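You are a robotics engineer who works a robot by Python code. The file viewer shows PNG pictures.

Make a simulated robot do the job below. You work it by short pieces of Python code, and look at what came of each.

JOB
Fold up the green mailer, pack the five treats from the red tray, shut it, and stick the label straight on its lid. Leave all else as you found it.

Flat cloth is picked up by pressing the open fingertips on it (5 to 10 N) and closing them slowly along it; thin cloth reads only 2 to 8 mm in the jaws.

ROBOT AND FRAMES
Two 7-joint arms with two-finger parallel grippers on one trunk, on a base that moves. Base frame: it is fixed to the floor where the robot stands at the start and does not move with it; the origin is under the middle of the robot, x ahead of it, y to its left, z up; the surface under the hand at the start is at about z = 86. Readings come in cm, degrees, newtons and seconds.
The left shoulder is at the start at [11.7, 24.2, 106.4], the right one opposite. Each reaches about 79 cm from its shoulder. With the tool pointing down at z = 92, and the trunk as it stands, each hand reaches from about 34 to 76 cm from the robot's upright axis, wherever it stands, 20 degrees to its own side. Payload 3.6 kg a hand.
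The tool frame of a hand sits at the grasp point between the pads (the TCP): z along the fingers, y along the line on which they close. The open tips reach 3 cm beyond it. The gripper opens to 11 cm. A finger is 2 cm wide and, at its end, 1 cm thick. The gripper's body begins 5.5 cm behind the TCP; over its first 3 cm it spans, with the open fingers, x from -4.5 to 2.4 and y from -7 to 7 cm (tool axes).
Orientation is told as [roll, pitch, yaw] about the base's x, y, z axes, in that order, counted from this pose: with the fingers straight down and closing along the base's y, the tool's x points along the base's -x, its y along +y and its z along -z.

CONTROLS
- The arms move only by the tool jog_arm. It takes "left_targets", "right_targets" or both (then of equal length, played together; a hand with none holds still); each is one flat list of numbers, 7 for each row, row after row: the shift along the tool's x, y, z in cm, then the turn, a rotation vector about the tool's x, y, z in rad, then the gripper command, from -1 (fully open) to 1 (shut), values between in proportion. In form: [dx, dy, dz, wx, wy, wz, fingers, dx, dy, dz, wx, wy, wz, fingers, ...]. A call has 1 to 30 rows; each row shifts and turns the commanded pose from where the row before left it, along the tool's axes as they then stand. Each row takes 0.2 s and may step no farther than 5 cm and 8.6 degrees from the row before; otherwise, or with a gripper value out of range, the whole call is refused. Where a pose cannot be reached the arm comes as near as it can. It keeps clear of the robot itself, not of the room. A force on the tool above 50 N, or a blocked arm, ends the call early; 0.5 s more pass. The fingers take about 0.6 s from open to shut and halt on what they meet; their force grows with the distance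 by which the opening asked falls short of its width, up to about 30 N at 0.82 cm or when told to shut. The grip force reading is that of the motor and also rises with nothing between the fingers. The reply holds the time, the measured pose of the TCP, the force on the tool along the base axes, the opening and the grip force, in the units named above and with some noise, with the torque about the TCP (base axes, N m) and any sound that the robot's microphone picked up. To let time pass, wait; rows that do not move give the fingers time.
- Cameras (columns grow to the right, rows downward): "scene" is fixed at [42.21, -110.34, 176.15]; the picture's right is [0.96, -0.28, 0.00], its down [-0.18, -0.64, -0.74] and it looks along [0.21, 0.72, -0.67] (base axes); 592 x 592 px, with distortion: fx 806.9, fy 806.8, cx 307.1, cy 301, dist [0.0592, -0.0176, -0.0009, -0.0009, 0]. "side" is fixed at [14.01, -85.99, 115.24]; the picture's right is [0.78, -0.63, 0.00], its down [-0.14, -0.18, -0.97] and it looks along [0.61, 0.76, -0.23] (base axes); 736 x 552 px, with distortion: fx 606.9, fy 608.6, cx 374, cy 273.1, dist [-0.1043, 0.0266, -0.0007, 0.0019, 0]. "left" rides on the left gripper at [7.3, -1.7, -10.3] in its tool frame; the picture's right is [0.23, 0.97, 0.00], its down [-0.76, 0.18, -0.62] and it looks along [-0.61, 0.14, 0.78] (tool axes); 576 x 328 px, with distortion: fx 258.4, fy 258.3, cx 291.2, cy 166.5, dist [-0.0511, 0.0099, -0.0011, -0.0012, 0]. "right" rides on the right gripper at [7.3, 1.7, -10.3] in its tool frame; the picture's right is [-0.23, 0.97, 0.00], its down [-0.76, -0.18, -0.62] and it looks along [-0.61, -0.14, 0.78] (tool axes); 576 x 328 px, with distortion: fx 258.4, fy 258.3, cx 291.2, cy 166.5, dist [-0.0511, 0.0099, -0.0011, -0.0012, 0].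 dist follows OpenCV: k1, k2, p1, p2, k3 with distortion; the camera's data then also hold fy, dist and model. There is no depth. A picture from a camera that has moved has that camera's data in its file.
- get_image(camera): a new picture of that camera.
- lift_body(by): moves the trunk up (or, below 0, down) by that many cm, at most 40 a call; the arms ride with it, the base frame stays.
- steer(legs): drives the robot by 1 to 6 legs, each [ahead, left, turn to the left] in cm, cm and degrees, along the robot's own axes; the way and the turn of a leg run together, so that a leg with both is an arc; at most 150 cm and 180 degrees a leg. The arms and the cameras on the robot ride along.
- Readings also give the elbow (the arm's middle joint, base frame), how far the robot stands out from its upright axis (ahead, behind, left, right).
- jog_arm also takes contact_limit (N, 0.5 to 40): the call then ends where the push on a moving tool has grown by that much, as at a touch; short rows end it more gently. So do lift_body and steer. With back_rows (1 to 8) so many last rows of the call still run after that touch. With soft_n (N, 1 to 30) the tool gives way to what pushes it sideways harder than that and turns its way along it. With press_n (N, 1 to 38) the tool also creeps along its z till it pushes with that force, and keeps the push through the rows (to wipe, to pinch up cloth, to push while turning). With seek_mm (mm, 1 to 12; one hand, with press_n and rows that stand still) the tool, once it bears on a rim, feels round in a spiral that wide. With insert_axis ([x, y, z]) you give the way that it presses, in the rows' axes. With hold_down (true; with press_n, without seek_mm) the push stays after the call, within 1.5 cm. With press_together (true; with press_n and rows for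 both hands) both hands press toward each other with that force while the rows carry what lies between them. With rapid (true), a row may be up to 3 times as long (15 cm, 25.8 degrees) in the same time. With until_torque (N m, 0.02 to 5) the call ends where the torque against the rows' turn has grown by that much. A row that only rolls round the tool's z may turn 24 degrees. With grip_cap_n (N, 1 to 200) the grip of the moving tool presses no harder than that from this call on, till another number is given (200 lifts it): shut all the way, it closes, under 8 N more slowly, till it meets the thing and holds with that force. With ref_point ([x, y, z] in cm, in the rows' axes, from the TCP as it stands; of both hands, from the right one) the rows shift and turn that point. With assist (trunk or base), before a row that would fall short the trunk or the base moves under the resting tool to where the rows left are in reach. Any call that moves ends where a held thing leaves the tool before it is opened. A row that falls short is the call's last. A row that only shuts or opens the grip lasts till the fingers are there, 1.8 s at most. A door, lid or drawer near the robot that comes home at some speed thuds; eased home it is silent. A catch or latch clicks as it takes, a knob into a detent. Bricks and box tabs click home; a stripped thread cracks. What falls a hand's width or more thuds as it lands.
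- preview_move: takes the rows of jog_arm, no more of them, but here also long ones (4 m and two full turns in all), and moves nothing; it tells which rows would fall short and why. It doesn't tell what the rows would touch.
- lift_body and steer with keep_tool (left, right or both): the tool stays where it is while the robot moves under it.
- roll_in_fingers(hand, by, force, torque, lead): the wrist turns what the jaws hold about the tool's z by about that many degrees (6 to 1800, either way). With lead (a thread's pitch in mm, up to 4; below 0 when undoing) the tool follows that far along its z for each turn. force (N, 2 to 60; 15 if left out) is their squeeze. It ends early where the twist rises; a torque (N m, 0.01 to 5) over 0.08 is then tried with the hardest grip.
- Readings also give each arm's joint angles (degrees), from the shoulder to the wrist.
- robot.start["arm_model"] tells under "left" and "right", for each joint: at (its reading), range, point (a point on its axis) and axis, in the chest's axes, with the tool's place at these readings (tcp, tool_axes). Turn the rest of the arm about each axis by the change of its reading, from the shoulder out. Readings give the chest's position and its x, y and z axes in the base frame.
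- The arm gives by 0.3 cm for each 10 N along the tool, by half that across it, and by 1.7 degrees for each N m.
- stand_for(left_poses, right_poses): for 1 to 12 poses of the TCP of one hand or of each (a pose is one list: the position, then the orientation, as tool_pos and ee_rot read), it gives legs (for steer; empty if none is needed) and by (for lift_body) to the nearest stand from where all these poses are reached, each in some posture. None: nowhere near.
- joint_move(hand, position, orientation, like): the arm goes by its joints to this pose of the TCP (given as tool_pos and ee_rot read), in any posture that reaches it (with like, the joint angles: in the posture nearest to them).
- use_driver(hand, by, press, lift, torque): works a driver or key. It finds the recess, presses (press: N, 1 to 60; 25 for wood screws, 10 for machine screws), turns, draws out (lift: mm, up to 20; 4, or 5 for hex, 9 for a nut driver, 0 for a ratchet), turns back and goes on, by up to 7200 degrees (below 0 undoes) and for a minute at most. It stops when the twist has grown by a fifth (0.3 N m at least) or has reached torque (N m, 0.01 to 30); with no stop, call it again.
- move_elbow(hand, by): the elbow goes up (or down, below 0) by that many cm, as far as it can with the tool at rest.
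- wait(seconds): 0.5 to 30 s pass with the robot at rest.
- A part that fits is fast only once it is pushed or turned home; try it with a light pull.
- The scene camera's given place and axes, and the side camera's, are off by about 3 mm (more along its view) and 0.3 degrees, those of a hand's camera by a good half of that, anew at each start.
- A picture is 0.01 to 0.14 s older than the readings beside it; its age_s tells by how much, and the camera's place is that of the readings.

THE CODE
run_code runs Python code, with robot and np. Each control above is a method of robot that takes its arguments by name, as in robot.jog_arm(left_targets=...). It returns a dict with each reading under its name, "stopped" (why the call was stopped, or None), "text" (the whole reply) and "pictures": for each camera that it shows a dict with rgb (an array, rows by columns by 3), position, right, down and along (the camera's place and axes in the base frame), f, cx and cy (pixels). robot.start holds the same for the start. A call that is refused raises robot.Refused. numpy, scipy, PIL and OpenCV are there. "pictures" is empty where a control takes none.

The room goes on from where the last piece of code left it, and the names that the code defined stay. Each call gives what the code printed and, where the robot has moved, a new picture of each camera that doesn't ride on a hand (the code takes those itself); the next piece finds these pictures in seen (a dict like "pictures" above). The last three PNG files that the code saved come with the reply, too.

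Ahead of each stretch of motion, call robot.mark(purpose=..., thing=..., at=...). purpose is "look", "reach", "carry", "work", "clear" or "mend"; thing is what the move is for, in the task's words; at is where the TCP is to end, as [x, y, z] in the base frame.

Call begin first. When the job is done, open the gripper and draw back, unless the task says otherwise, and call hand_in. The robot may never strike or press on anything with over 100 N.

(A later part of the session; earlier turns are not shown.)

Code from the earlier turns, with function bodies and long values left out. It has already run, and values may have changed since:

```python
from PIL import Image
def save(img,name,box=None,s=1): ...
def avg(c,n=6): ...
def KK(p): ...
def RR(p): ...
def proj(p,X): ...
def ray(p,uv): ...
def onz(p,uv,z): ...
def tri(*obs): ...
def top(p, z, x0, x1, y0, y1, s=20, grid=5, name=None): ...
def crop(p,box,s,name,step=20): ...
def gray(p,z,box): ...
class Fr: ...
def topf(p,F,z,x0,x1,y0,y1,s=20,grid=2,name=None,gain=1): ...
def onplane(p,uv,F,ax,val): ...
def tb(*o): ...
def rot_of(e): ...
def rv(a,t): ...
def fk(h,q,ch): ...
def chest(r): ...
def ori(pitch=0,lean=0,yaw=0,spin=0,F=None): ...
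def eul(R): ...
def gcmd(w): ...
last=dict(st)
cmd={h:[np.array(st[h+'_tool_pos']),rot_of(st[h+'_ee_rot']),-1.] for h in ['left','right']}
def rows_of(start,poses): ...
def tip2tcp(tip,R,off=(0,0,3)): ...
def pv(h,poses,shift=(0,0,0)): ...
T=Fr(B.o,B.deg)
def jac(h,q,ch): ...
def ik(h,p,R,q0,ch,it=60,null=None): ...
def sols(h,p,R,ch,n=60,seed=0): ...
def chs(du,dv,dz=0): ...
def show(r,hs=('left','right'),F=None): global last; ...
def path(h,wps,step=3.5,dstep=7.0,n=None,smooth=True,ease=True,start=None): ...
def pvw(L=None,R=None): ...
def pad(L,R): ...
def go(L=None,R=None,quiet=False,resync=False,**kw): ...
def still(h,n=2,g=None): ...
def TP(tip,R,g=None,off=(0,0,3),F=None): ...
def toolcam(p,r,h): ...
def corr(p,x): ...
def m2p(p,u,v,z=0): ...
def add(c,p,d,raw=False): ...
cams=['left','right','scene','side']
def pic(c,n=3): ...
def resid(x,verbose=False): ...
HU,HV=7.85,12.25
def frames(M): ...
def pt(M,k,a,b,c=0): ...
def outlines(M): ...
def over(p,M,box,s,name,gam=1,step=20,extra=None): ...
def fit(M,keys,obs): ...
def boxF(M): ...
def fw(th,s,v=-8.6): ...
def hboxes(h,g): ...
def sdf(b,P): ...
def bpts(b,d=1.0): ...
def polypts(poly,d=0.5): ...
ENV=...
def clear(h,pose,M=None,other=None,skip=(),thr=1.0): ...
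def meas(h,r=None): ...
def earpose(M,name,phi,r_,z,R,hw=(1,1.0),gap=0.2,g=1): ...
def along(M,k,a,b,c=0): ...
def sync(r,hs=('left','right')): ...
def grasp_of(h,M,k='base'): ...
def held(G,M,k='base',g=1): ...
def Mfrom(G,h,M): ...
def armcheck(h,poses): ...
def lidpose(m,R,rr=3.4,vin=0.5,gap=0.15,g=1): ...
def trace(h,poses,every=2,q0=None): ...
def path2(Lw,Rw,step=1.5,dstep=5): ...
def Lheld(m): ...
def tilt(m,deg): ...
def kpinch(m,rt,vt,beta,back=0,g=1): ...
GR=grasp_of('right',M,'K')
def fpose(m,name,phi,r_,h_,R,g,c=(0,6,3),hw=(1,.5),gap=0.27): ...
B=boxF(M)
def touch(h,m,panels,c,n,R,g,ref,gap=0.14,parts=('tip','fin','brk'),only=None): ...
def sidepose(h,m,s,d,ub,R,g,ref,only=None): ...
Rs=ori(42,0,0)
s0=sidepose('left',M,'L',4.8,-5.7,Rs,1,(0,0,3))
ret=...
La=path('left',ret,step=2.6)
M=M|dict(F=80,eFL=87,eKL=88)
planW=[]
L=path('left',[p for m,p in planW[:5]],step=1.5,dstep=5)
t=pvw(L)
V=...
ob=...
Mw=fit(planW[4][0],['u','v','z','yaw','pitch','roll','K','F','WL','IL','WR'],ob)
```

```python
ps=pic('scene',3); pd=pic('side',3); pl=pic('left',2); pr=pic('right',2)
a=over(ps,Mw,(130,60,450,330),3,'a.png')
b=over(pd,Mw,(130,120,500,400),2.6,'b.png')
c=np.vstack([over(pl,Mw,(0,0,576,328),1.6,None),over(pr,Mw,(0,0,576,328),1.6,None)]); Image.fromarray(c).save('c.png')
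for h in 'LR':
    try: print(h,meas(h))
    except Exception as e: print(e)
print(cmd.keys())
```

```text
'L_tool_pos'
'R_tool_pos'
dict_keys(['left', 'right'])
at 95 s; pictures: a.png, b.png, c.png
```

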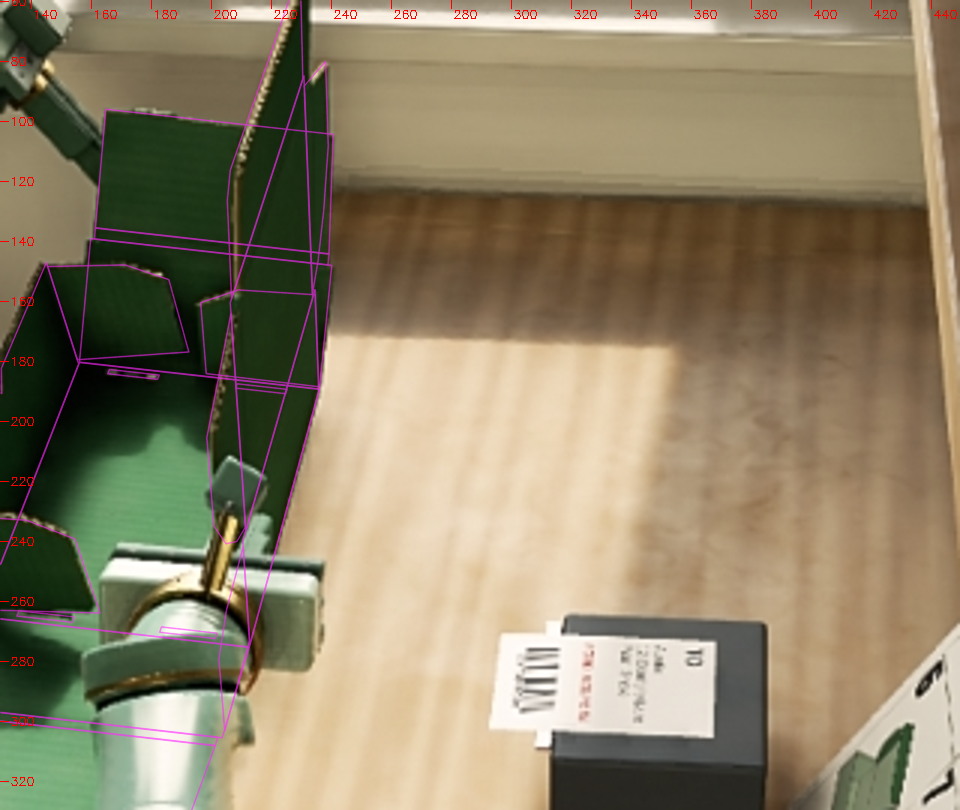

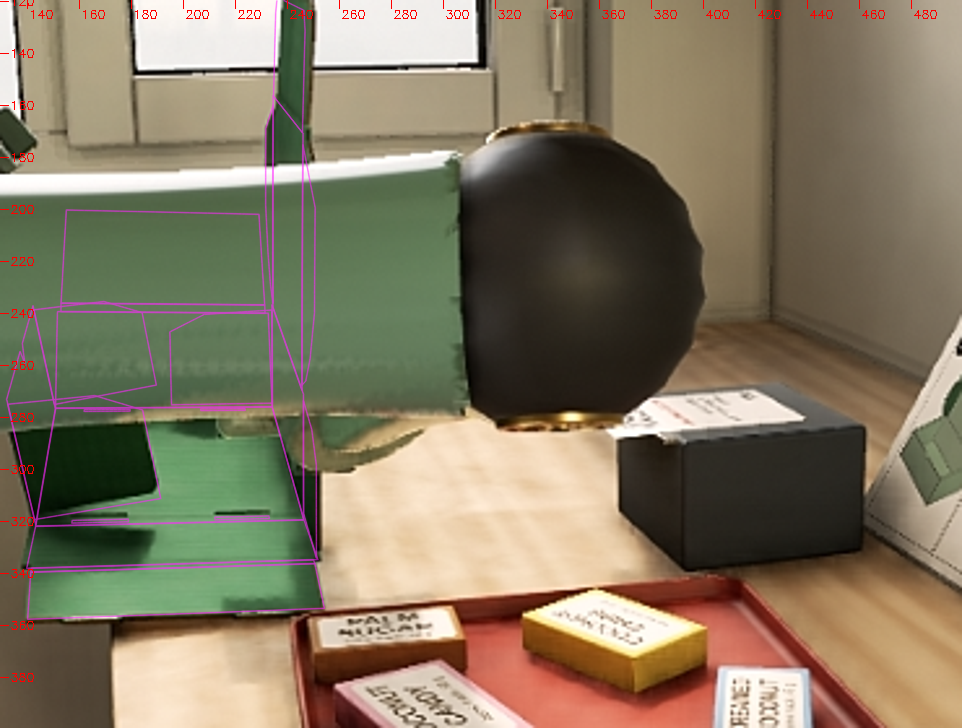

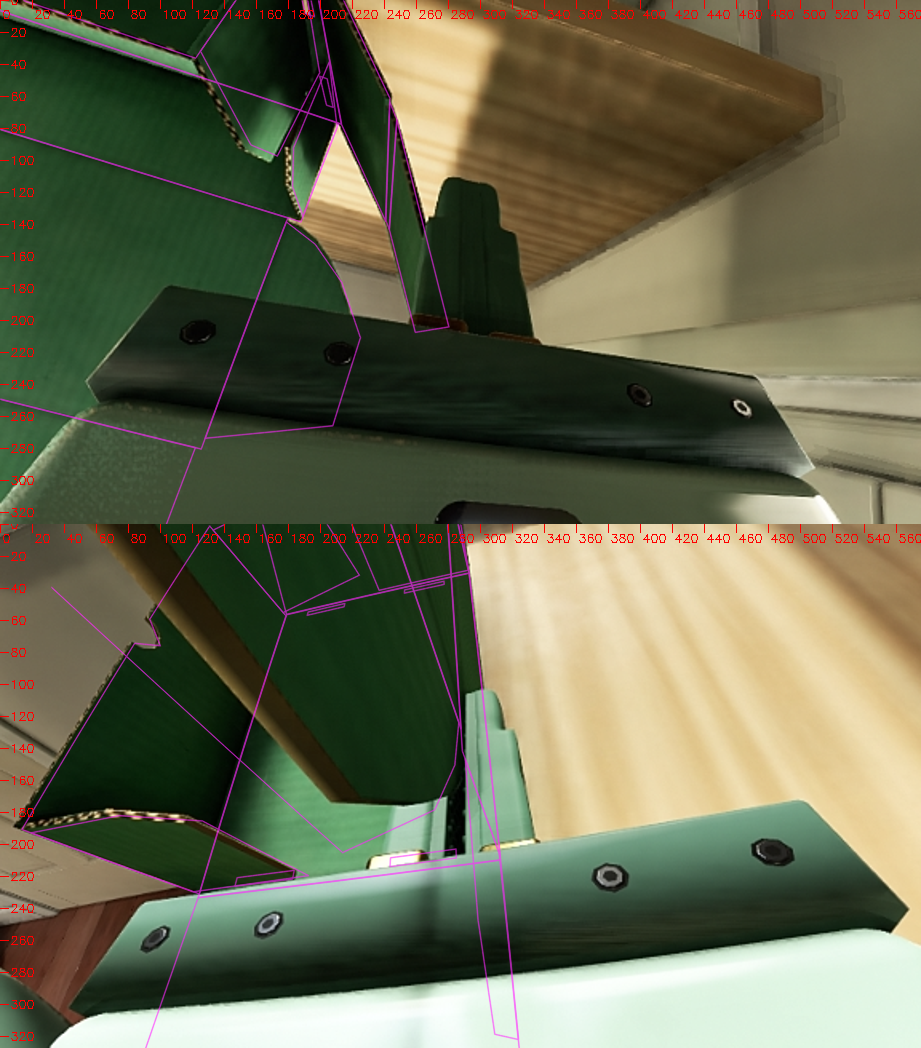

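```python
save(ps['rgb'],'a.png',(0,0,400,400),2.5); save(pd['rgb'],'b.png',(0,60,480,460),2.2)
def dec(R,F=None):
    F=F or B
    Q=F.R.T@R; return 'x',Q[:,0].round(2),'y',Q[:,1].round(2),'z',Q[:,2].round(2)
for i,w in enumerate(planW): print(i,B.l(w[0]+3*w[1][:,2]).round(2),dec(w[1]),round((1-w[2])*5.5,2))
show(last)
for h in ('left','right'): print(h,B.l(cmd[h][0]),dec(cmd[h][1]),dec(meas(h)[1]))
print(ENV)
```

```text
Traceback (most recent call last):
  File "code64", line 5, in <module>
    for i,w in enumerate(planW): print(i,B.l(w[0]+3*w[1][:,2]).round(2),dec(w[1]),round((1-w[2])*5.5,2))
                                                    ~~~~^^^^^
TypeError: tuple indices must be integers or slices, not tuple
at 95 s; pictures: a.png, b.png
```

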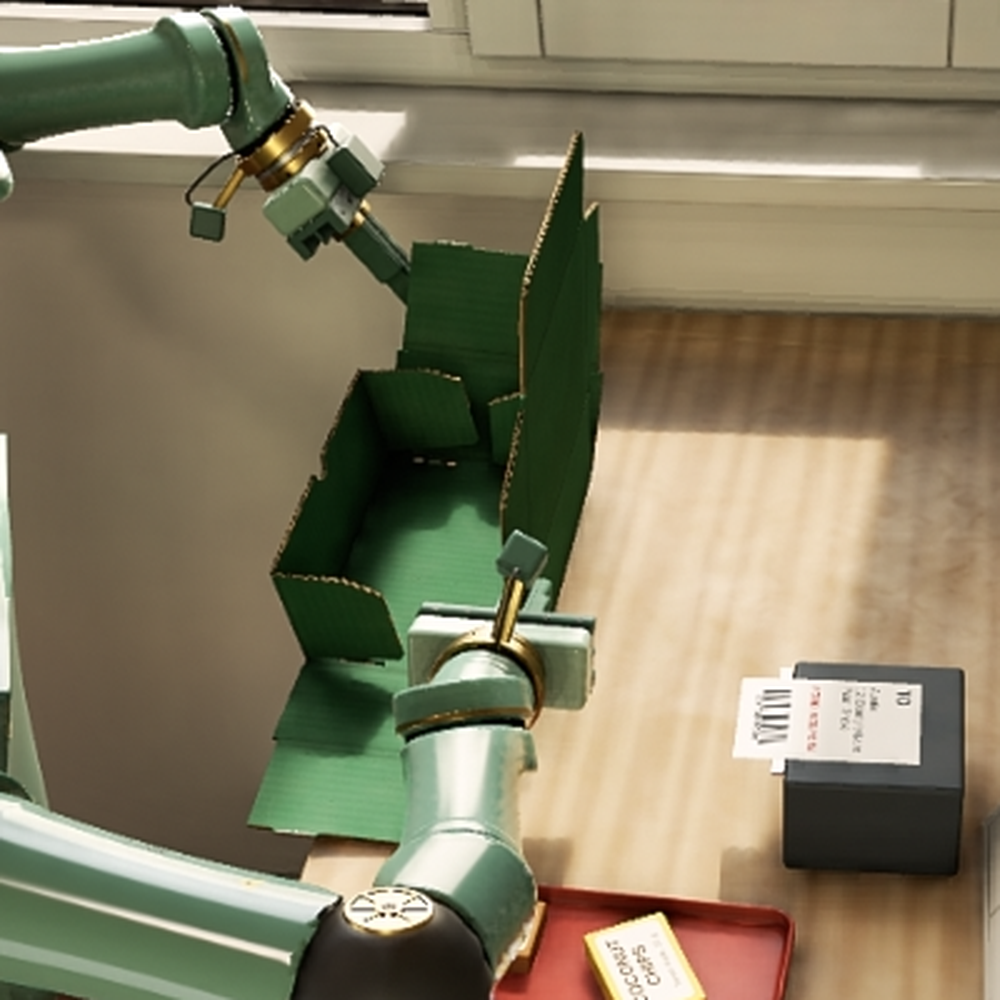

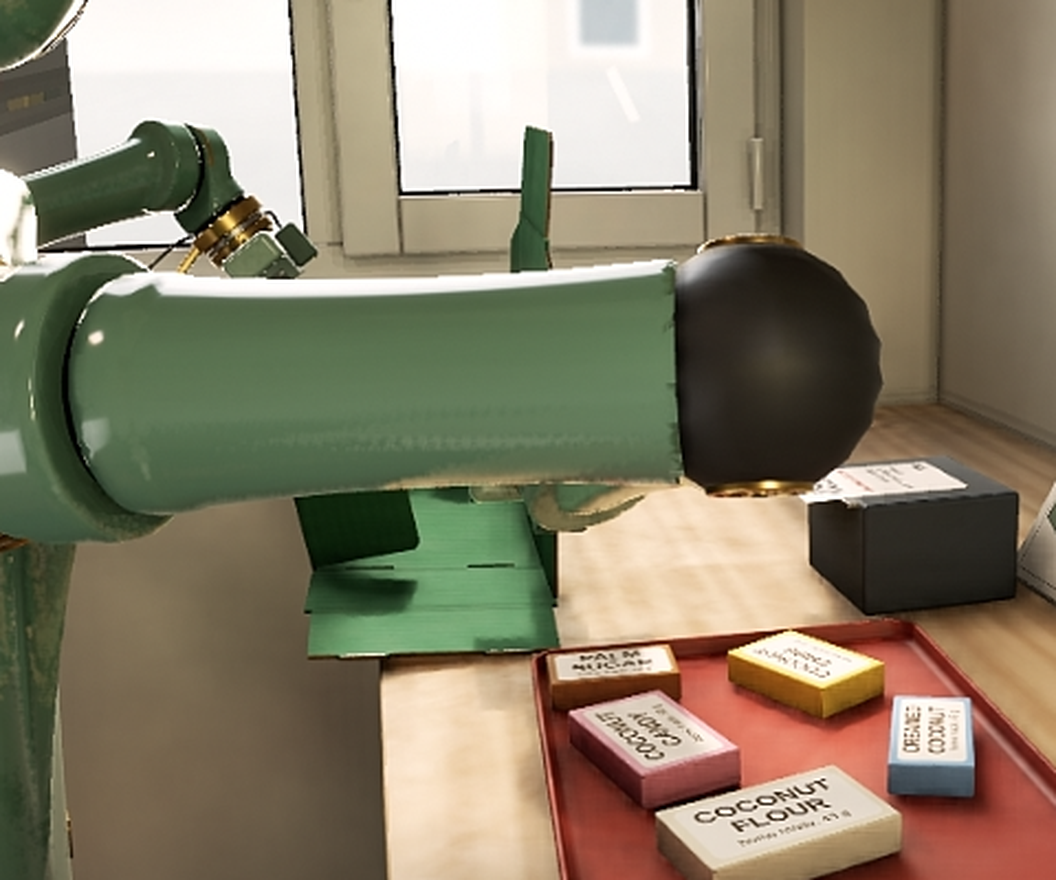

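```python
for i,(m_,w) in enumerate(planW):
    print(i, {k:m_[k] for k in ('WL','SL','IL')} if isinstance(m_,dict) else m_, B.l(w[0]+3*w[1][:,2]).round(2),dec(w[1]),round((1-w[2])*5.5,2))
show(last)
for h in ('left','right'): print(h,B.l(cmd[h][0]),dec(cmd[h][1]),dec(meas(h)[1]))
print(ENV)
print(clear('left',meas('left'),Mw,thr=1.5))
print(clear('right',meas('right'),Mw,thr=0.6))
```

```text
0 {'WL': 3, 'SL': 3, 'IL': 3} [-5.7  26.25 -2.57] ('x', array([-0.74, -0.  , -0.67]), 'y', array([-0.,  1.,  0.]), 'z', array([ 0.67, -0.  , -0.74])) 0.0
1 {'WL': 16, 'SL': 3, 'IL': 3} [-5.7  26.52  0.57] ('x', array([-0.74, -0.  , -0.67]), 'y', array([-0.,  1.,  0.]), 'z', array([ 0.67, -0.  , -0.74])) 0.0
2 {'WL': 30, 'SL': 3, 'IL': 3} [-5.7  25.96  4.04] ('x', array([-0.74, -0.  , -0.67]), 'y', array([-0.,  1.,  0.]), 'z', array([ 0.67, -0.  , -0.74])) 0.0
3 {'WL': 45, 'SL': 3, 'IL': 3} [-5.6  24.29  7.68] ('x', array([-0.75,  0.  , -0.66]), 'y', array([-0.,  1.,  0.]), 'z', array([ 0.66, -0.  , -0.75])) 0.0
4 {'WL': 60, 'SL': 3, 'IL': 3} [-5.   21.3  11.01] ('x', array([-0.8 , -0.03, -0.6 ]), 'y', array([-0.  ,  1.  , -0.05]), 'z', array([ 0.6 , -0.04, -0.8 ])) 0.0
5 {'WL': 75, 'SL': 3, 'IL': 3} [-3.6  17.21 13.31] ('x', array([-0.89, -0.06, -0.45]), 'y', array([-0.  ,  0.99, -0.14]), 'z', array([ 0.45, -0.12, -0.88])) 0.0
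6 {'WL': 89, 'SL': 3, 'IL': 3} [-2.   13.13 14.22] ('x', array([-0.97, -0.05, -0.25]), 'y', array([ 0.  ,  0.98, -0.21]), 'z', array([ 0.26, -0.2 , -0.94])) 0.0
t 95.4 stopped: None
  left tcp [-6.71 21.49 13.61] tip [-4.89 21.36 11.23] err [0.1  0.07 0.21] 0.3deg F [-2.41  0.18 -0.7 ] M [-0.02  0.03 -0.01] open 0.0 23.0 elb [-60.  20.  21.] q [112.  94. -78. 127. 117. -80.  39.]
  right tcp [  8.54 -12.78   7.89] tip [ 8.55 -9.89  7.1 ] err [ 0.2  -0.01  0.15] 0.9deg F [ 2.93 -0.73  3.  ] M [ 0.07  0.15 -0.43] open 0.31 29.9 elb [ -3. -64.  22.] q [ 112.   44. -112.  125.  -11.  -13.  -74.]
  | left joints allow a turn about the tool's z of: [210.0, -130.0]
  | stops so far: 1
left [-6.81 21.42 13.4 ] ('x', array([-0.8 , -0.03, -0.6 ]), 'y', array([-0.  ,  1.  , -0.05]), 'z', array([ 0.6 , -0.04, -0.8 ])) ('x', array([-0.8 , -0.03, -0.6 ]), 'y', array([-0.  ,  1.  , -0.05]), 'z', array([ 0.61, -0.04, -0.79]))
right [  8.35 -12.77   7.74] ('x', array([0.04, 0.26, 0.96]), 'y', array([ 1.  ,  0.  , -0.04]), 'z', array([-0.01,  0.96, -0.26])) ('x', array([0.04, 0.26, 0.96]), 'y', array([ 1.  , -0.01, -0.04]), 'z', array([ 0.  ,  0.96, -0.26]))
{'disp': array([[ 12. ,  23.2],
       [-33.4, -21.5],
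       [  0. ,   7.4]]), 'label': array([[  8.8,  12.2],
       [-31.6, -23.6],
       [  7.2,   7.5]]), 'sill': array([[-80. ,  40. ],
       [ 31.3,  45. ],
       [ 12. ,  15.2]]), 'wall': array([[-80. ,  48. ],
       [ 35.4,  45. ],
       [-20. ,  13. ]]), 'window': array([[-80,  48],
       [ 41,  50],
       [ 13,  80]]), 'table': array([[ -17.6 ,   48.  ],
       [-100.  ,   35.  ],
       [  -3.  ,    0.05]]), 'tray': array([[-10.5,  14. ],
       [-71. , -37.8],
       [  0. ,   2.2]])}
{'tip-1/IL': -0.0, 'fin-1/IL': 0.3, 'tip+1/IL': 0.7, 'fin+1/IL': 0.7}
{'tip-1/K': 0.0, 'fin-1/K': 0.2, 'tip+1/K': -0.1, 'fin+1/K': 0.2, 'tip-1/eKR': 0.0, 'fin-1/eKR': 0.0, 'tip+1/eKR': -0.1, 'fin+1/eKR': -0.0, 'tip-1/lid': 0.1, 'tip+1/lid': -0.1, 'tip-1/dR': 0.1, 'fin-1/dR': 0.0, 'tip+1/dR': -0.1, 'fin+1/dR': -0.1, 'body/dR': 0.5, 'cam/dR': -0.1}
at 95 s; pictures: none, as the robot has not moved
```

```python
GR2=grasp_of('right',Mw,'K')
Mt=Mw|dict(u=-13.9,v=-5.7,z=0,roll=0,pitch=0,yaw=-0.6,K=89.5)
def mix(a,b,t): return {k:a[k]*(1-t)+b[k]*t for k in a}
Lw=[];Rw=[];Ms=[]
for WL,t,pit,ln,ub in [(54,.35,33,-13,-5.0),(62,.7,27,-20,-3.8),(72,1,20,-20,-2.6),(82,1,14,-17,-1.8),(90,1,10,-15,-1.5)]:
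    m=mix(Mw,Mt,t)|dict(WL=WL,SL=4,IL=8); Ms.append(m)
    R=ori(pit,ln,0); p=sidepose('left',m,'L',5.6,ub,R,1,(0,-1,3)); Lw.append(p); Rw.append(held(GR2,m,'K'))
    print(WL,B.l(p[0]+3*R[:,2]).round(2),clear('left',p,m,Rw[-1],thr=1.0),B.l(Rw[-1][0]).round(2),dec(Rw[-1][1])[3:])
Lp,Rp=path2(Lw,Rw,1.6,5); print(len(Lp),pvw(Lp,Rp)[:200]); print(armcheck('left',Lp)); print(armcheck('right',Rp)); trace('left',Lp)
```

```text
54 [-3.41 21.76 13.12] {'tip-1/IL': 0.8, 'fin-1/IL': 0.1} [  8.45 -12.76   7.97] (array([ 1.  , -0.01, -0.03]), 'z', array([-0.  ,  0.96, -0.28]))
62 [-2.76 19.57 13.28] {'tip-1/IL': 0.6, 'fin-1/IL': 0.1} [  8.35 -12.74   8.05] (array([ 1.  , -0.  , -0.02]), 'z', array([-0.  ,  0.95, -0.3 ]))
72 [-2.04 16.77 13.54] {'tip-1/IL': 0.1, 'fin-1/IL': 0.2} [  8.24 -12.71   8.11] (array([ 1.  ,  0.  , -0.01]), 'z', array([-0.01,  0.95, -0.32]))
82 [-1.26 14.37 13.98] {'tip-1/IL': 0.1, 'fin-1/IL': 0.5} [  8.24 -12.71   8.11] (array([ 1.  ,  0.  , -0.01]), 'z', array([-0.01,  0.95, -0.32]))
90 [-0.98 12.39 14.03] {'tip-1/IL': 0.1, 'fin-1/IL': 0.8, 'tip+1/IL': 1.0} [  8.24 -12.71   8.11] (array([ 1.  ,  0.  , -0.01]), 'z', array([-0.01,  0.95, -0.32]))
10 every row is in reach
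left elbow [-59.  21.  21.]..[-45.  22.  25.] clear (5.4, 'sill') ikerr 0.000 q [ 121.   65.  -81.  108.  150. -114.   67.]
right elbow [ -3. -64.  22.]..[ -3. -64.  24.] clear (7.0, 'table') ikerr 0.000 q [ 118.   42. -117.  125.   -8.  -13.  -74.]
0 [-59.  21.  21.] [112.  92. -77. 124. 122. -83.  39.] 0.0
2 [-56.  22.  22.] [113.  87. -76. 114. 134. -90.  39.] 0.0
4 [-53.  22.  22.] [114.  81. -76. 111. 142. -97.  46.] 0.0
6 [-49.  22.  23.] [ 116.   74.  -77.  109.  146. -106.   56.] 0.0
8 [-45.  22.  25.] [ 120.   66.  -80.  108.  149. -113.   65.] 0.0
9 [-45.  22.  25.] [ 121.   65.  -81.  108.  150. -114.   67.] 0.0
at 95 s; pictures: scene, side
```

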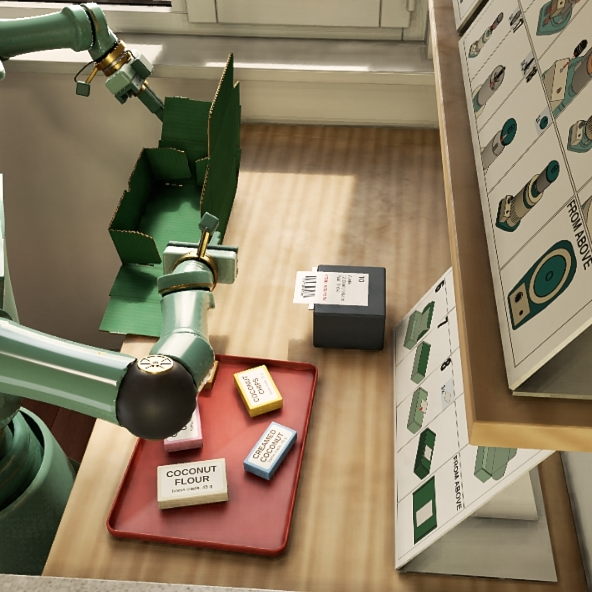

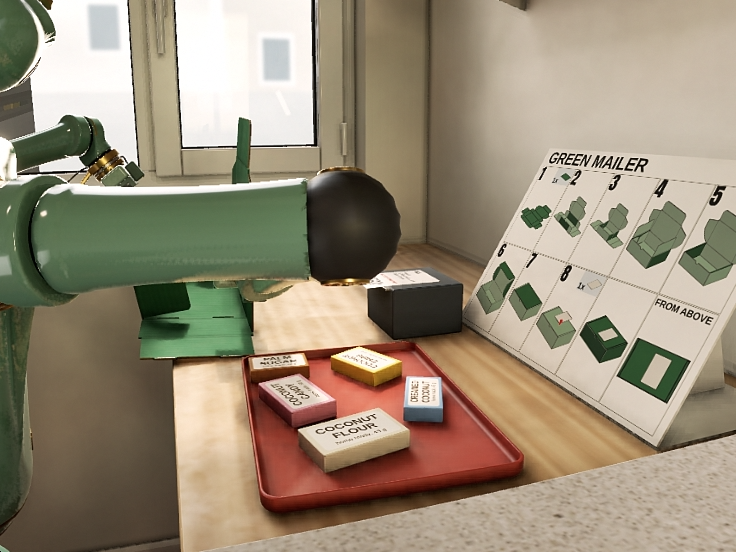

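```python
Lp,Rp=path2(Lw[:3],Rw[:3],1.4,4.5)
robot.mark(purpose='work',thing='left side wall of the green mailer',at=list(map(float,Lw[-1][0])))
r=go(Lp+[Lp[-1]]*0,Rp)
def look(Mx,bs=(90,60,290,340),bd=(100,120,330,380),hand=True):
    global ps,pd,pl,pr
    ps=pic('scene',3); pd=pic('side',2); pl=pic('left',2); pr=pic('right',2)
    a=over(ps,Mx,bs,3.4,None,1.3); b=over(pd,Mx,bd,3.4*(bs[3]-bs[1])/(bd[3]-bd[1]),None,1.3); H=min(a.shape[0],b.shape[0])
    Image.fromarray(np.hstack([a[:H],b[:H]])).save('a.png')
    if hand: Image.fromarray(np.vstack([over(pl,Mx,(0,0,576,328),1.7,None,1.4),over(pr,Mx,(0,0,576,328),1.7,None,1.4)])).save('c.png')
look(Ms[2])
```

```text
t 97.5 stopped: None
  left tcp [-2.98 17.85 16.17] tip [-1.95 16.9  13.52] err [ 0.08  0.12 -0.02] 0.4deg F [-1.08  1.2   0.1 ] M [ 0.04 -0.04  0.03] open 0.0 23.9 elb [-51.  22.  23.] q [ 116.   76.  -78.  109.  145. -102.   52.]
  right tcp [  8.26 -12.71   8.14] tip [ 8.25 -9.87  7.17] err [ 0.02 -0.    0.03] 0.4deg F [ 1.17 -0.85 -0.7 ] M [-0.05  0.01 -0.14] open 0.31 29.7 elb [ -3. -64.  24.] q [ 118.   42. -117.  125.   -8.  -13.  -74.]
  | left joints allow a turn about the tool's z of: [270.0, -120.0]
  | right joints allow a turn about the tool's z of: [340.0, -170.0]
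  | stops so far: 1
at 97 s; pictures: scene, side, a.png, c.png
```

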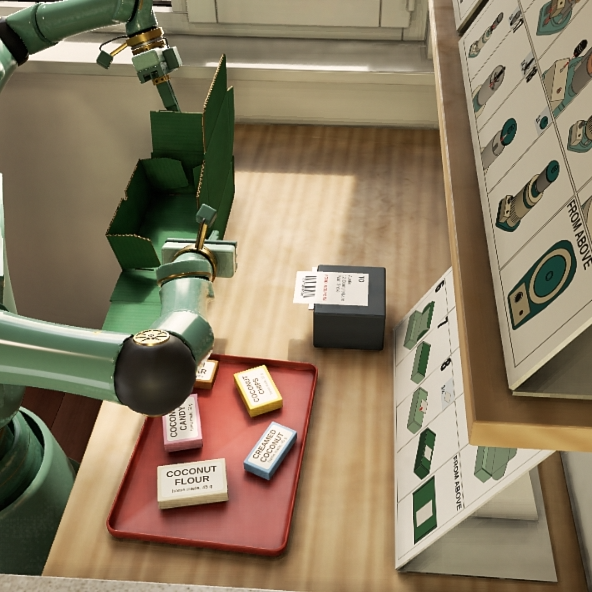

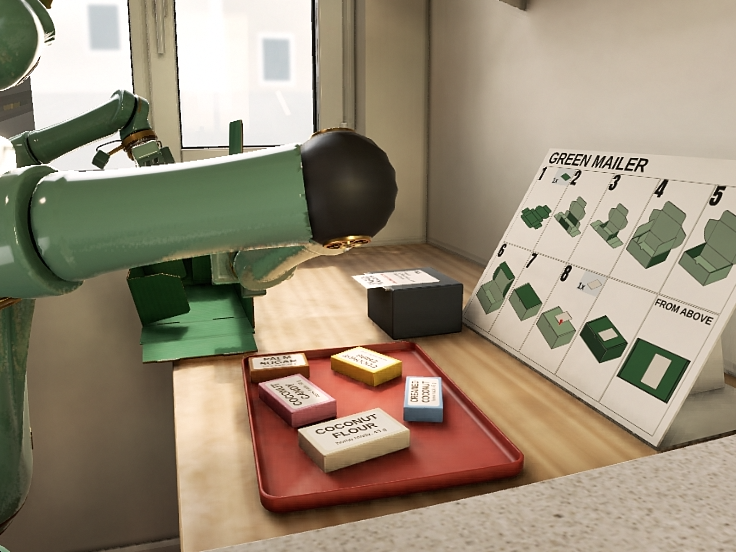

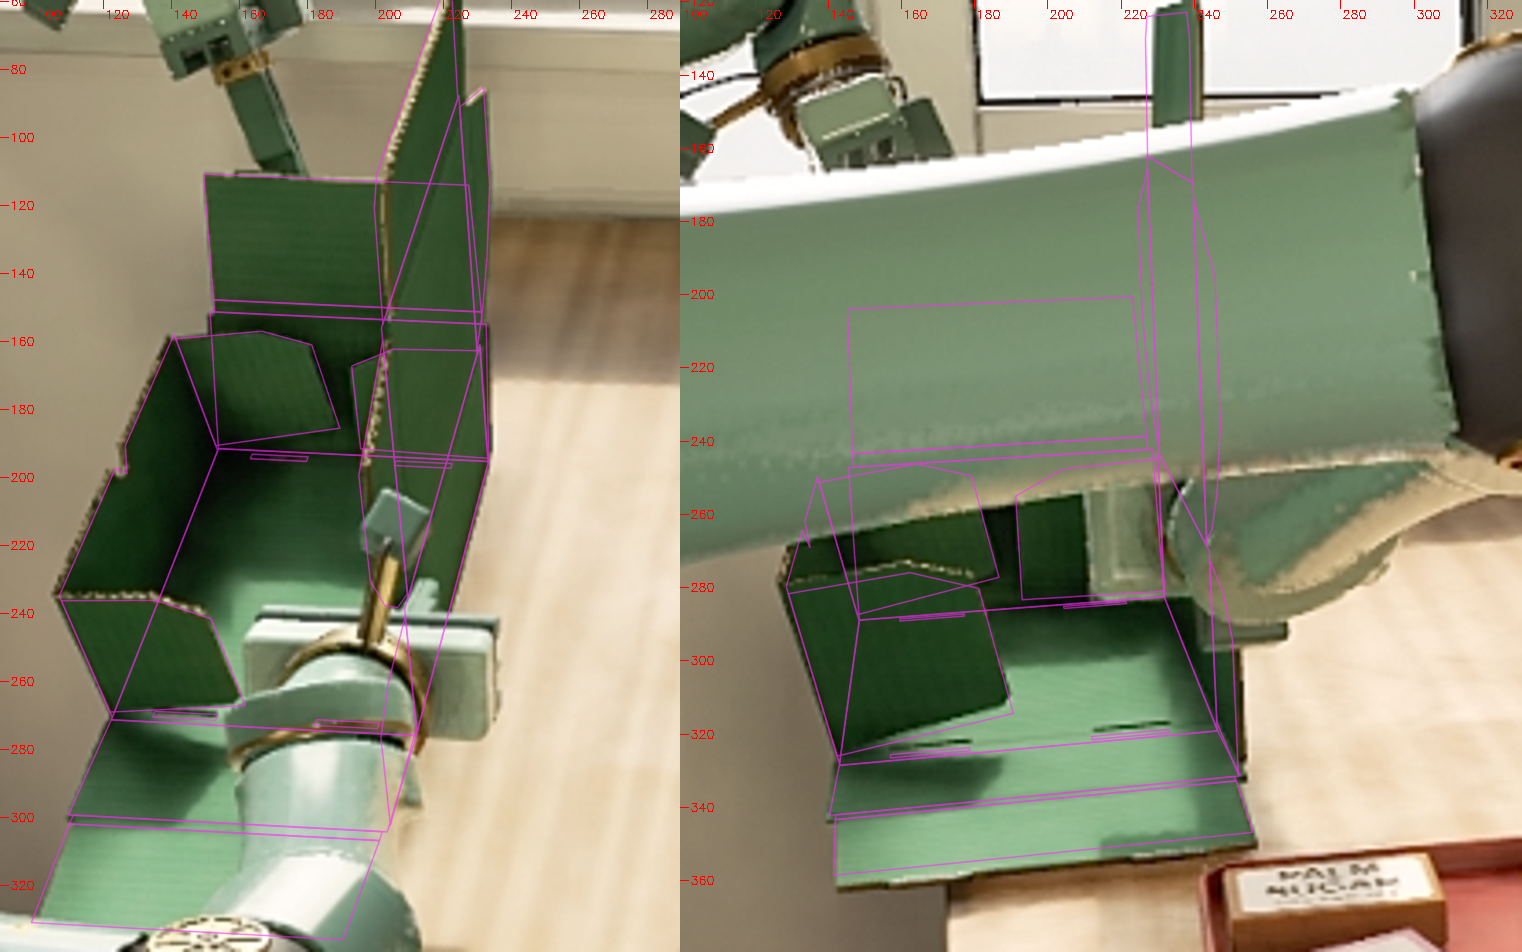

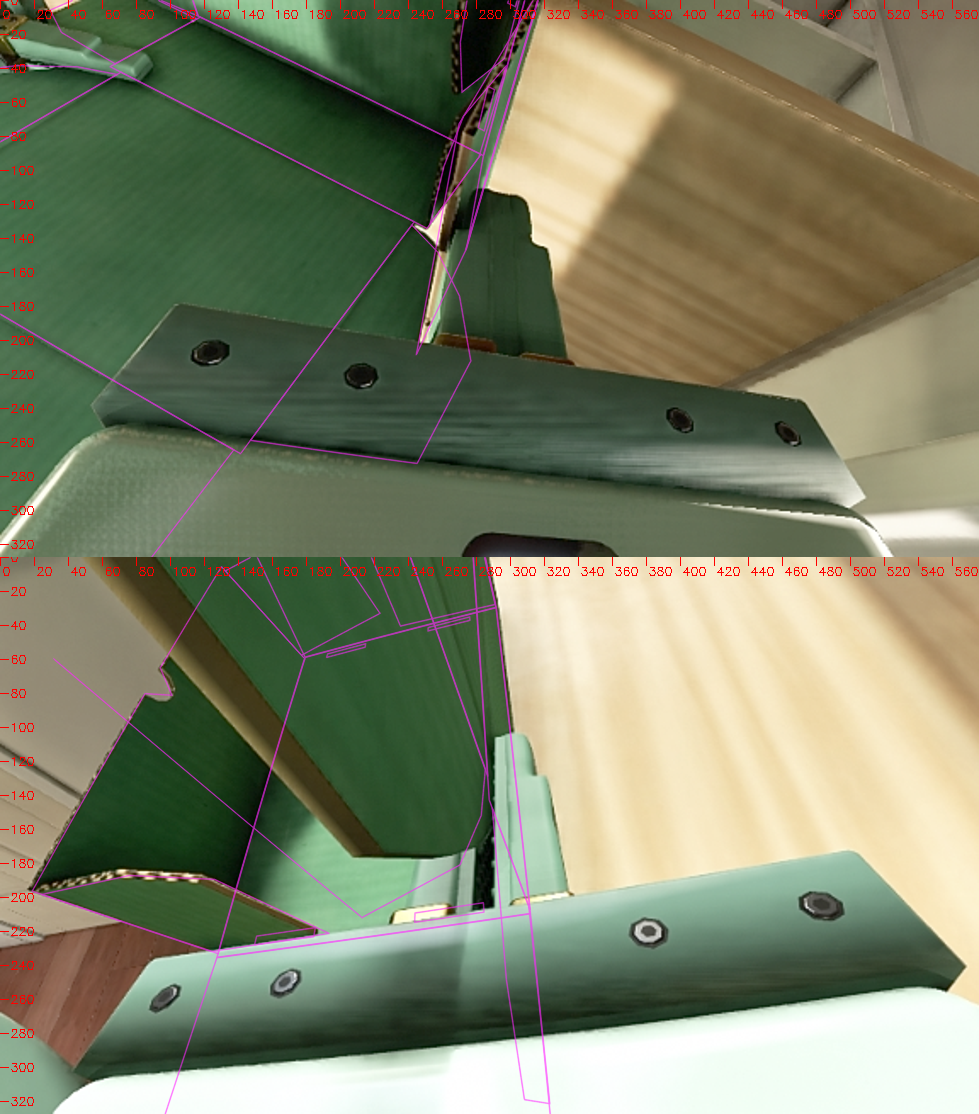

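```python
def rollpose(h,m,s,d,ub,R,vout,w0=None):
    """inner finger on the inner panel at d, outer finger's inner face at |v|=vout (box frame)"""
    sg=1 if s=='L' else -1
    o,Q=frames(m)['base']; oI,QI=frames(m)['I'+s]
    ys=np.sign(R[:,1]@Q[:,1])*sg      # tool y sign of the outer finger
    n=-QI[:,2]; c=oI+QI@np.array([d,-ub*sg,0])
    w=0 if w0 is None else w0
    for it in range(6):
        # support point of the inner finger's tip toward the panel
        cs=np.array([[x,-ys*(w/2+t),3] for x in(-1,1) for t in(0,1)]); dep=(cs@R.T)@n
        t=np.clip(0.5+(-(n@R[:,1])*-ys)*3,0,1); ref=np.array([0,-ys*(w/2+t),3])
        p=c+n*(0.14+((R@ref)@n-dep.min()))-R@ref
        if w0 is not None: break
        vo=min(sg*((p+R@np.array([x,ys*w/2,3])-o)@Q[:,1]) for x in(-1,1))
        w=max(0,w+(vout-vo)/abs(R[:,1]@Q[:,1]))
    return (p,R,gcmd(w))
Bt=boxF(Mt)
def rinfo(h,p,m,s='L'):
    w=(1-p[2])*5.5; F=boxF(m)
    return 'w %.2f'%w,[F.l(p[0]+p[1]@np.array([0,k*w/2,3])).round(2) for k in(-1,1)],clear(h,p,m,thr=0.5)
plan=[]
for WL,psi,d,ub,pit,ln,vo,w0 in [(81,12,5.6,-1.8,14,-17,0,0),(90,13,5.6,-1.6,10,-15,0,0),(90,25,5.6,-1.5,9,-15,12.7,None),(90,40,5.6,-1.5,8,-15,12.9,None),(90,55,5.6,-1.5,7,-15,12.9,None),(90,70,5.6,-1.5,6,-15,12.8,None),(90,85,5.6,-1.5,5,-15,12.6,None),(90,100,5.6,-1.5,5,-15,12.5,None),(90,120,5.6,-1.5,5,-13,12.45,None),(90,140,5.6,-1.5,5,-9,12.45,None),(90,160,5.6,-1.5,5,-4,12.45,None),(90,178,5.6,-1.5,5,0,12.45,None)]:
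    m=Mt|dict(WL=WL,SL=psi/2,IL=psi/2,eFL=90 if WL>85 else 87,eKL=90); p=rollpose('left',m,'L',d,ub,ori(pit,ln,0,F=Bt),vo,w0); plan.append((m,p))
    print(WL,psi,rinfo('left',p,m))
```

```text
81 12 ('w 0.00', [array([-1.8 , 14.42, 13.96]), array([-1.8 , 14.42, 13.96])], {'tip-1/IL': 0.1, 'fin-1/IL': 0.5})
90 13 ('w 0.00', [array([-1.6 , 12.09, 13.99]), array([-1.6 , 12.09, 13.99])], {'tip-1/IL': 0.1})
90 25 ('w 1.89', [array([-1.5 , 10.92, 13.65]), array([-1.5 , 12.74, 13.16])], {'tip-1/IL': 0.0})
90 40 ('w 3.48', [array([-1.5 ,  9.57, 12.9 ]), array([-1.5 , 12.94, 12.  ])], {'tip-1/IL': 0.1})
90 55 ('w 4.64', [array([-1.5 ,  8.45, 11.83]), array([-1.5 , 12.93, 10.63])], {'tip-1/IL': 0.1})
90 70 ('w 5.61', [array([-1.5 ,  7.41, 10.59]), array([-1.5 , 12.83,  9.14])], {'tip-1/IL': 0.1})
90 85 ('w 6.63', [array([-1.5 ,  6.22,  9.28]), array([-1.5 , 12.62,  7.56])], {'tip+1/eFL': 0.5, 'tip+1/WL': 0.3, 'tip+1/SL': 0.4, 'tip-1/IL': 0.1})
90 100 ('w 6.59', [array([-1.5 ,  6.16,  7.74]), array([-1.5 , 12.52,  6.04])], {'tip+1/eFL': 0.4, 'tip+1/WL': 0.2, 'tip-1/IL': 0.1})
90 120 ('w 5.93', [array([-1.5 ,  6.69,  5.78]), array([-1.5 , 12.47,  4.44])], {'tip+1/eFL': 0.3, 'tip+1/WL': 0.2, 'tip-1/IL': 0.1})
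90 140 ('w 4.67', [array([-1.5 ,  7.85,  4.12]), array([-1.5 , 12.46,  3.39])], {'tip+1/eFL': 0.3, 'tip+1/WL': 0.1, 'tip-1/IL': 0.1})
90 160 ('w 2.97', [array([-1.5 ,  9.49,  2.97]), array([-1.5 , 12.46,  2.76])], {'tip+1/eFL': 0.3, 'fin+1/eFL': 0.5, 'tip+1/WL': 0.1, 'fin+1/WL': 0.3, 'tip-1/IL': 0.1})
90 178 ('w 1.24', [array([-1.5 , 11.21,  2.47]), array([-1.5 , 12.45,  2.47])], {'tip+1/eFL': 0.3, 'fin+1/eFL': 0.3, 'tip+1/WL': 0.1, 'fin+1/WL': 0.1, 'fin-1/SL': 0.3, 'fin+1/SL': 0.2, 'tip-1/IL': 0.0, 'fin-1/IL': 0.1})
at 97 s; pictures: none, as the robot has not moved
```

```python
Rq=held(GR2,Mt|dict(z=-0.2,K=90),'K')
Lp=path('left',[p for m,p in plan[:4]],step=1.1,dstep=4,n=7,smooth=True)
# keep each change of opening either nil or over 0.3 cm
def tidy(Lp,g0):
    out=[]
    for p,R,g in Lp:
        if abs(g-g0)*5.5<0.32: g=g0
        out.append((p,R,g)); g0=g
    return out
Lp=tidy(Lp,cmd['left'][2]); print([round((1-g)*5.5,2) for _,_,g in Lp])
Rp=path('right',[Rq],n=3,ease=False)
robot.mark(purpose='work',thing='left inner panel of the green mailer',at=list(map(float,plan[3][1][0])))
r=go(Lp,Rp)
look(plan[3][0])
```

```text
[0.0, 0.0, 0.0, 0.0, 0.0, 2.74, 3.48]
t 99.2 stopped: None
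  left tcp [-1.41 12.27 15.44] tip [-0.99 11.5  12.57] err [-0.02  0.13  0.12] 0.2deg F [-0.06 -0.13  3.3 ] M [-0.1   0.01  0.02] open 3.51 0.4 elb [-44.  21.  25.] q [ 120.   64.  -83.  109.  150. -113.   66.]
  right tcp [  8.26 -12.7    7.98] tip [ 8.25 -9.86  7.03] err [0.08 0.01 0.07] 0.2deg F [ 0.05 -0.73 -0.1 ] M [0.04 0.06 0.01] open 0.31 30.2 elb [ -3. -63.  24.] q [ 118.   42. -117.  125.   -8.  -13.  -74.]
  | left joints allow a turn about the tool's z of: [270.0, -130.0]
  | right joints allow a turn about the tool's z of: [340.0, -170.0]
  | stops so far: 1
at 99 s; pictures: scene, side, a.png, c.png
```

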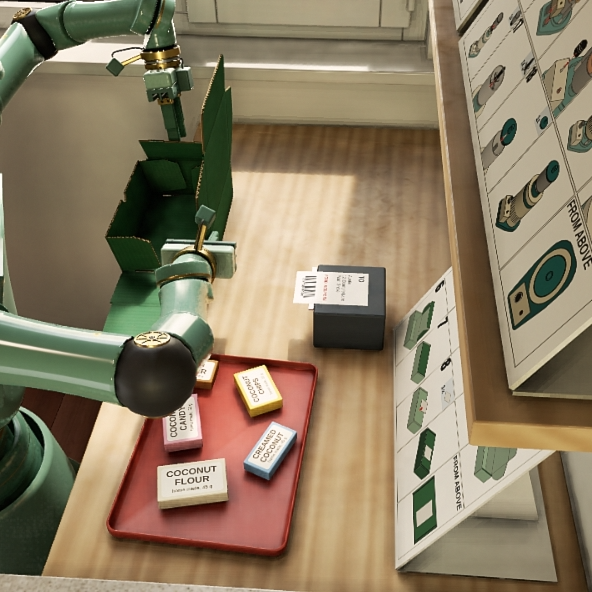

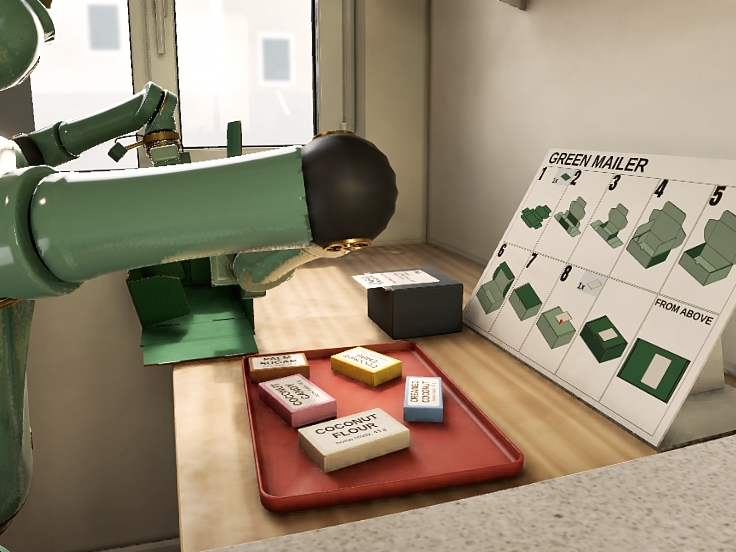

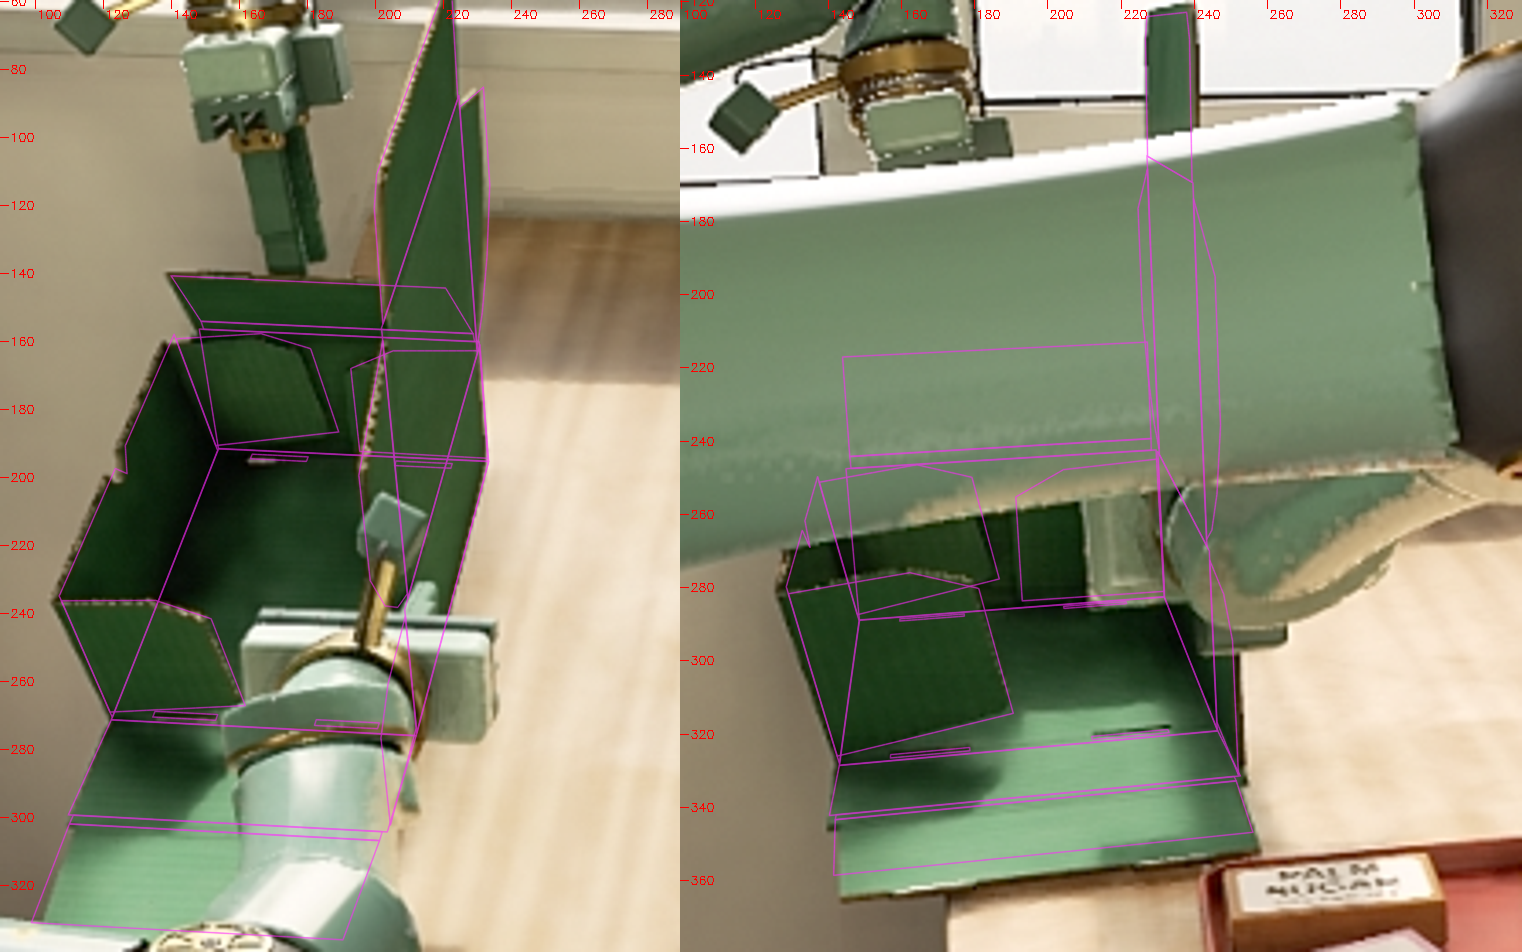

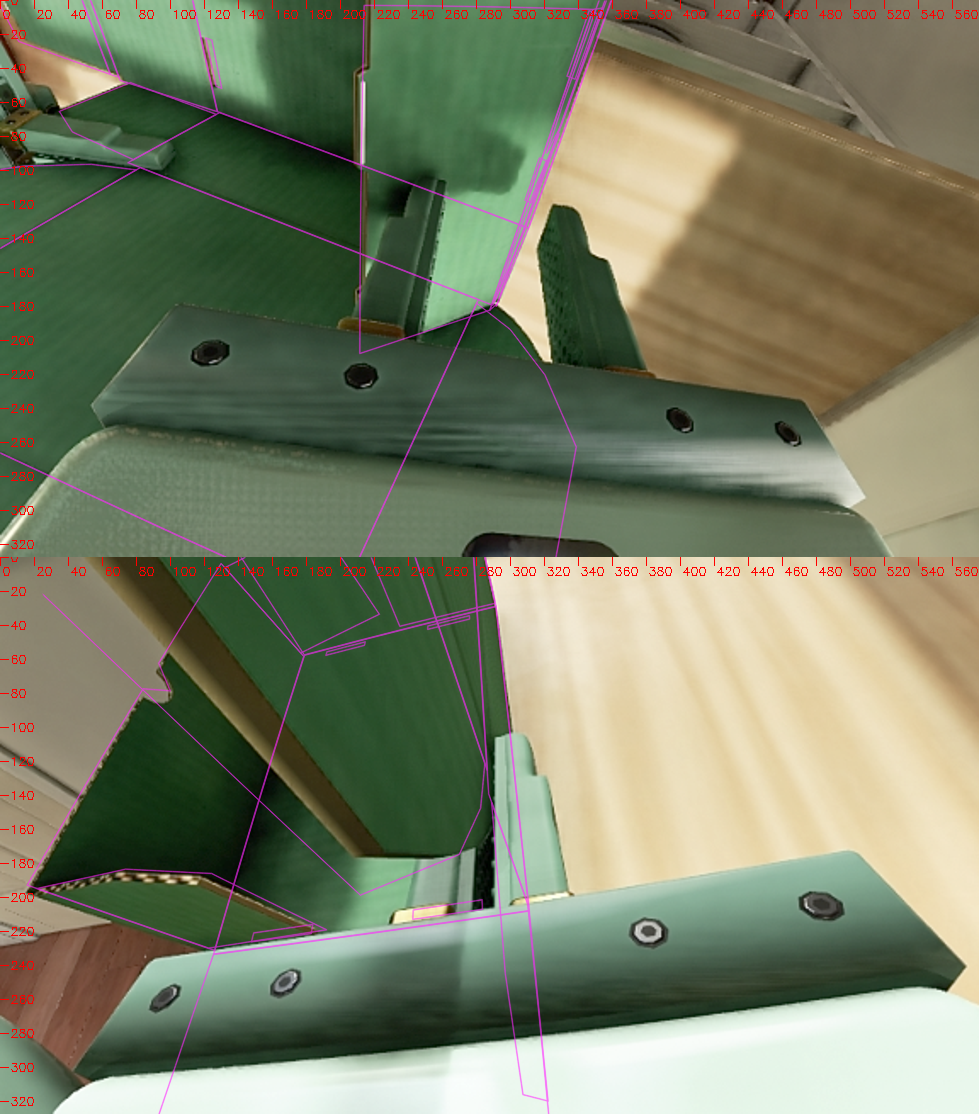

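```python
ps=pic('scene',6)
a=over(ps,None,(125,130,215,205),9,None,2.0); b=over(ps,plan[3][0],(125,130,215,205),9,None,2.0)
Image.fromarray(np.hstack([a,b])).save('a.png')
```

```text
at 99 s; pictures: a.png
```

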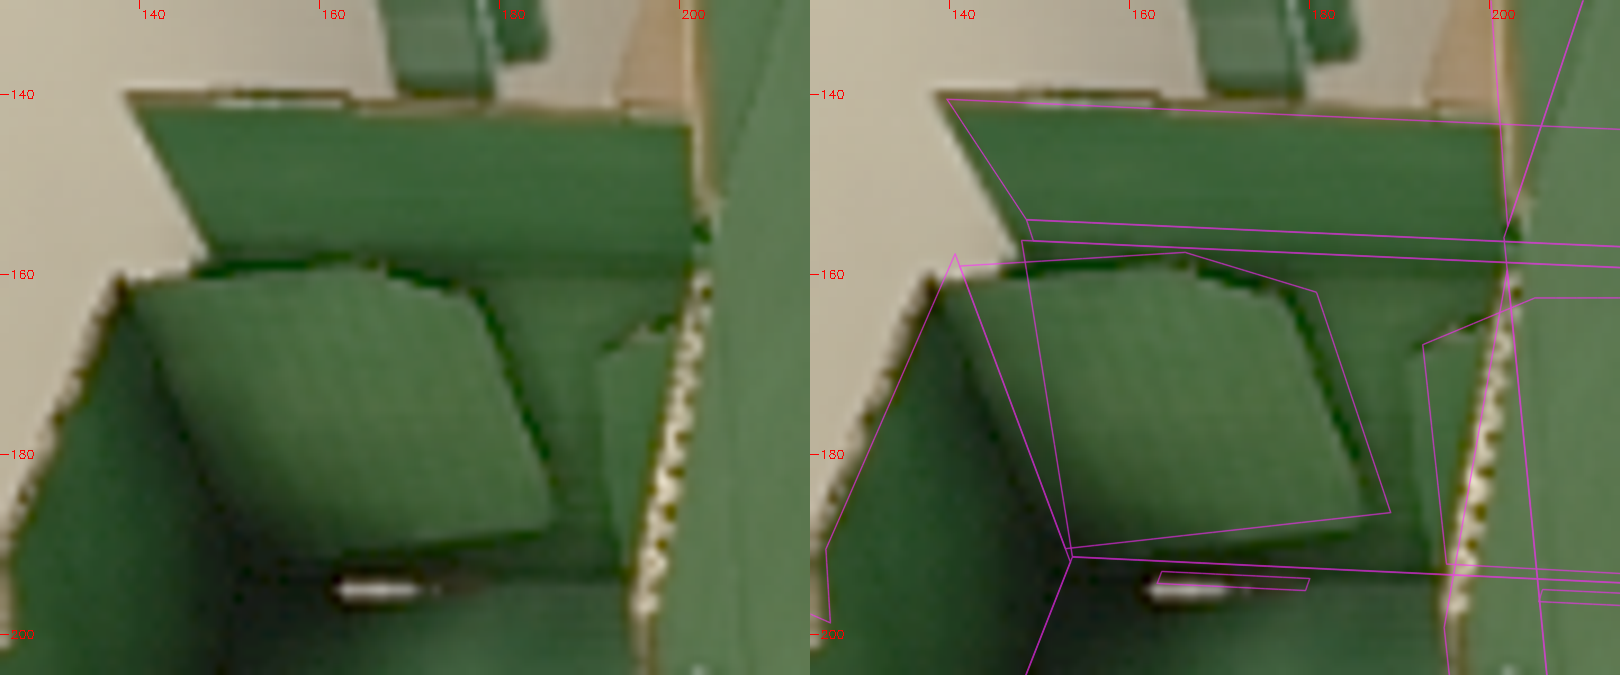

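```python
Lp=[p for m,p in plan[4:9]]
Lp=tidy(Lp,cmd['left'][2]); print([round((1-g)*5.5,2) for _,_,g in Lp])
robot.mark(purpose='work',thing='left inner panel of the green mailer',at=list(map(float,Lp[-1][0])))
r=go(Lp,None,contact_limit=14); show(r,('right',))
look(plan[8][0])
```

```text
[4.64, 5.61, 6.63, 6.63, 5.93]
t 102.8 stopped: None
  left tcp [-1.17 10.41  8.42] tip [-0.92  9.69  5.52] err [0.08 0.04 0.4 ] 0.9deg F [ 1.06 -0.57  7.5 ] M [-0.28  0.04  0.02] open 5.97 1.5 elb [-43.  22.  22.] q [ 112.   62.  -85.  113.  139. -105.   65.]
  | left joints allow a turn about the tool's z of: [280.0, -130.0]
  | stops so far: 1
t 102.8 stopped: None
  right tcp [  8.24 -12.73   7.99] tip [ 8.23 -9.88  7.05] err [ 0.06 -0.02  0.08] 0.4deg F [-1.61  0.05 -1.4 ] M [0.25 0.1  0.04] open 0.31 30.3 elb [ -3. -64.  24.] q [ 117.   42. -116.  125.   -8.  -13.  -75.]
  | left joints allow a turn about the tool's z of: [280.0, -130.0]
  | stops so far: 1
at 103 s; pictures: scene, side, a.png, c.png
```

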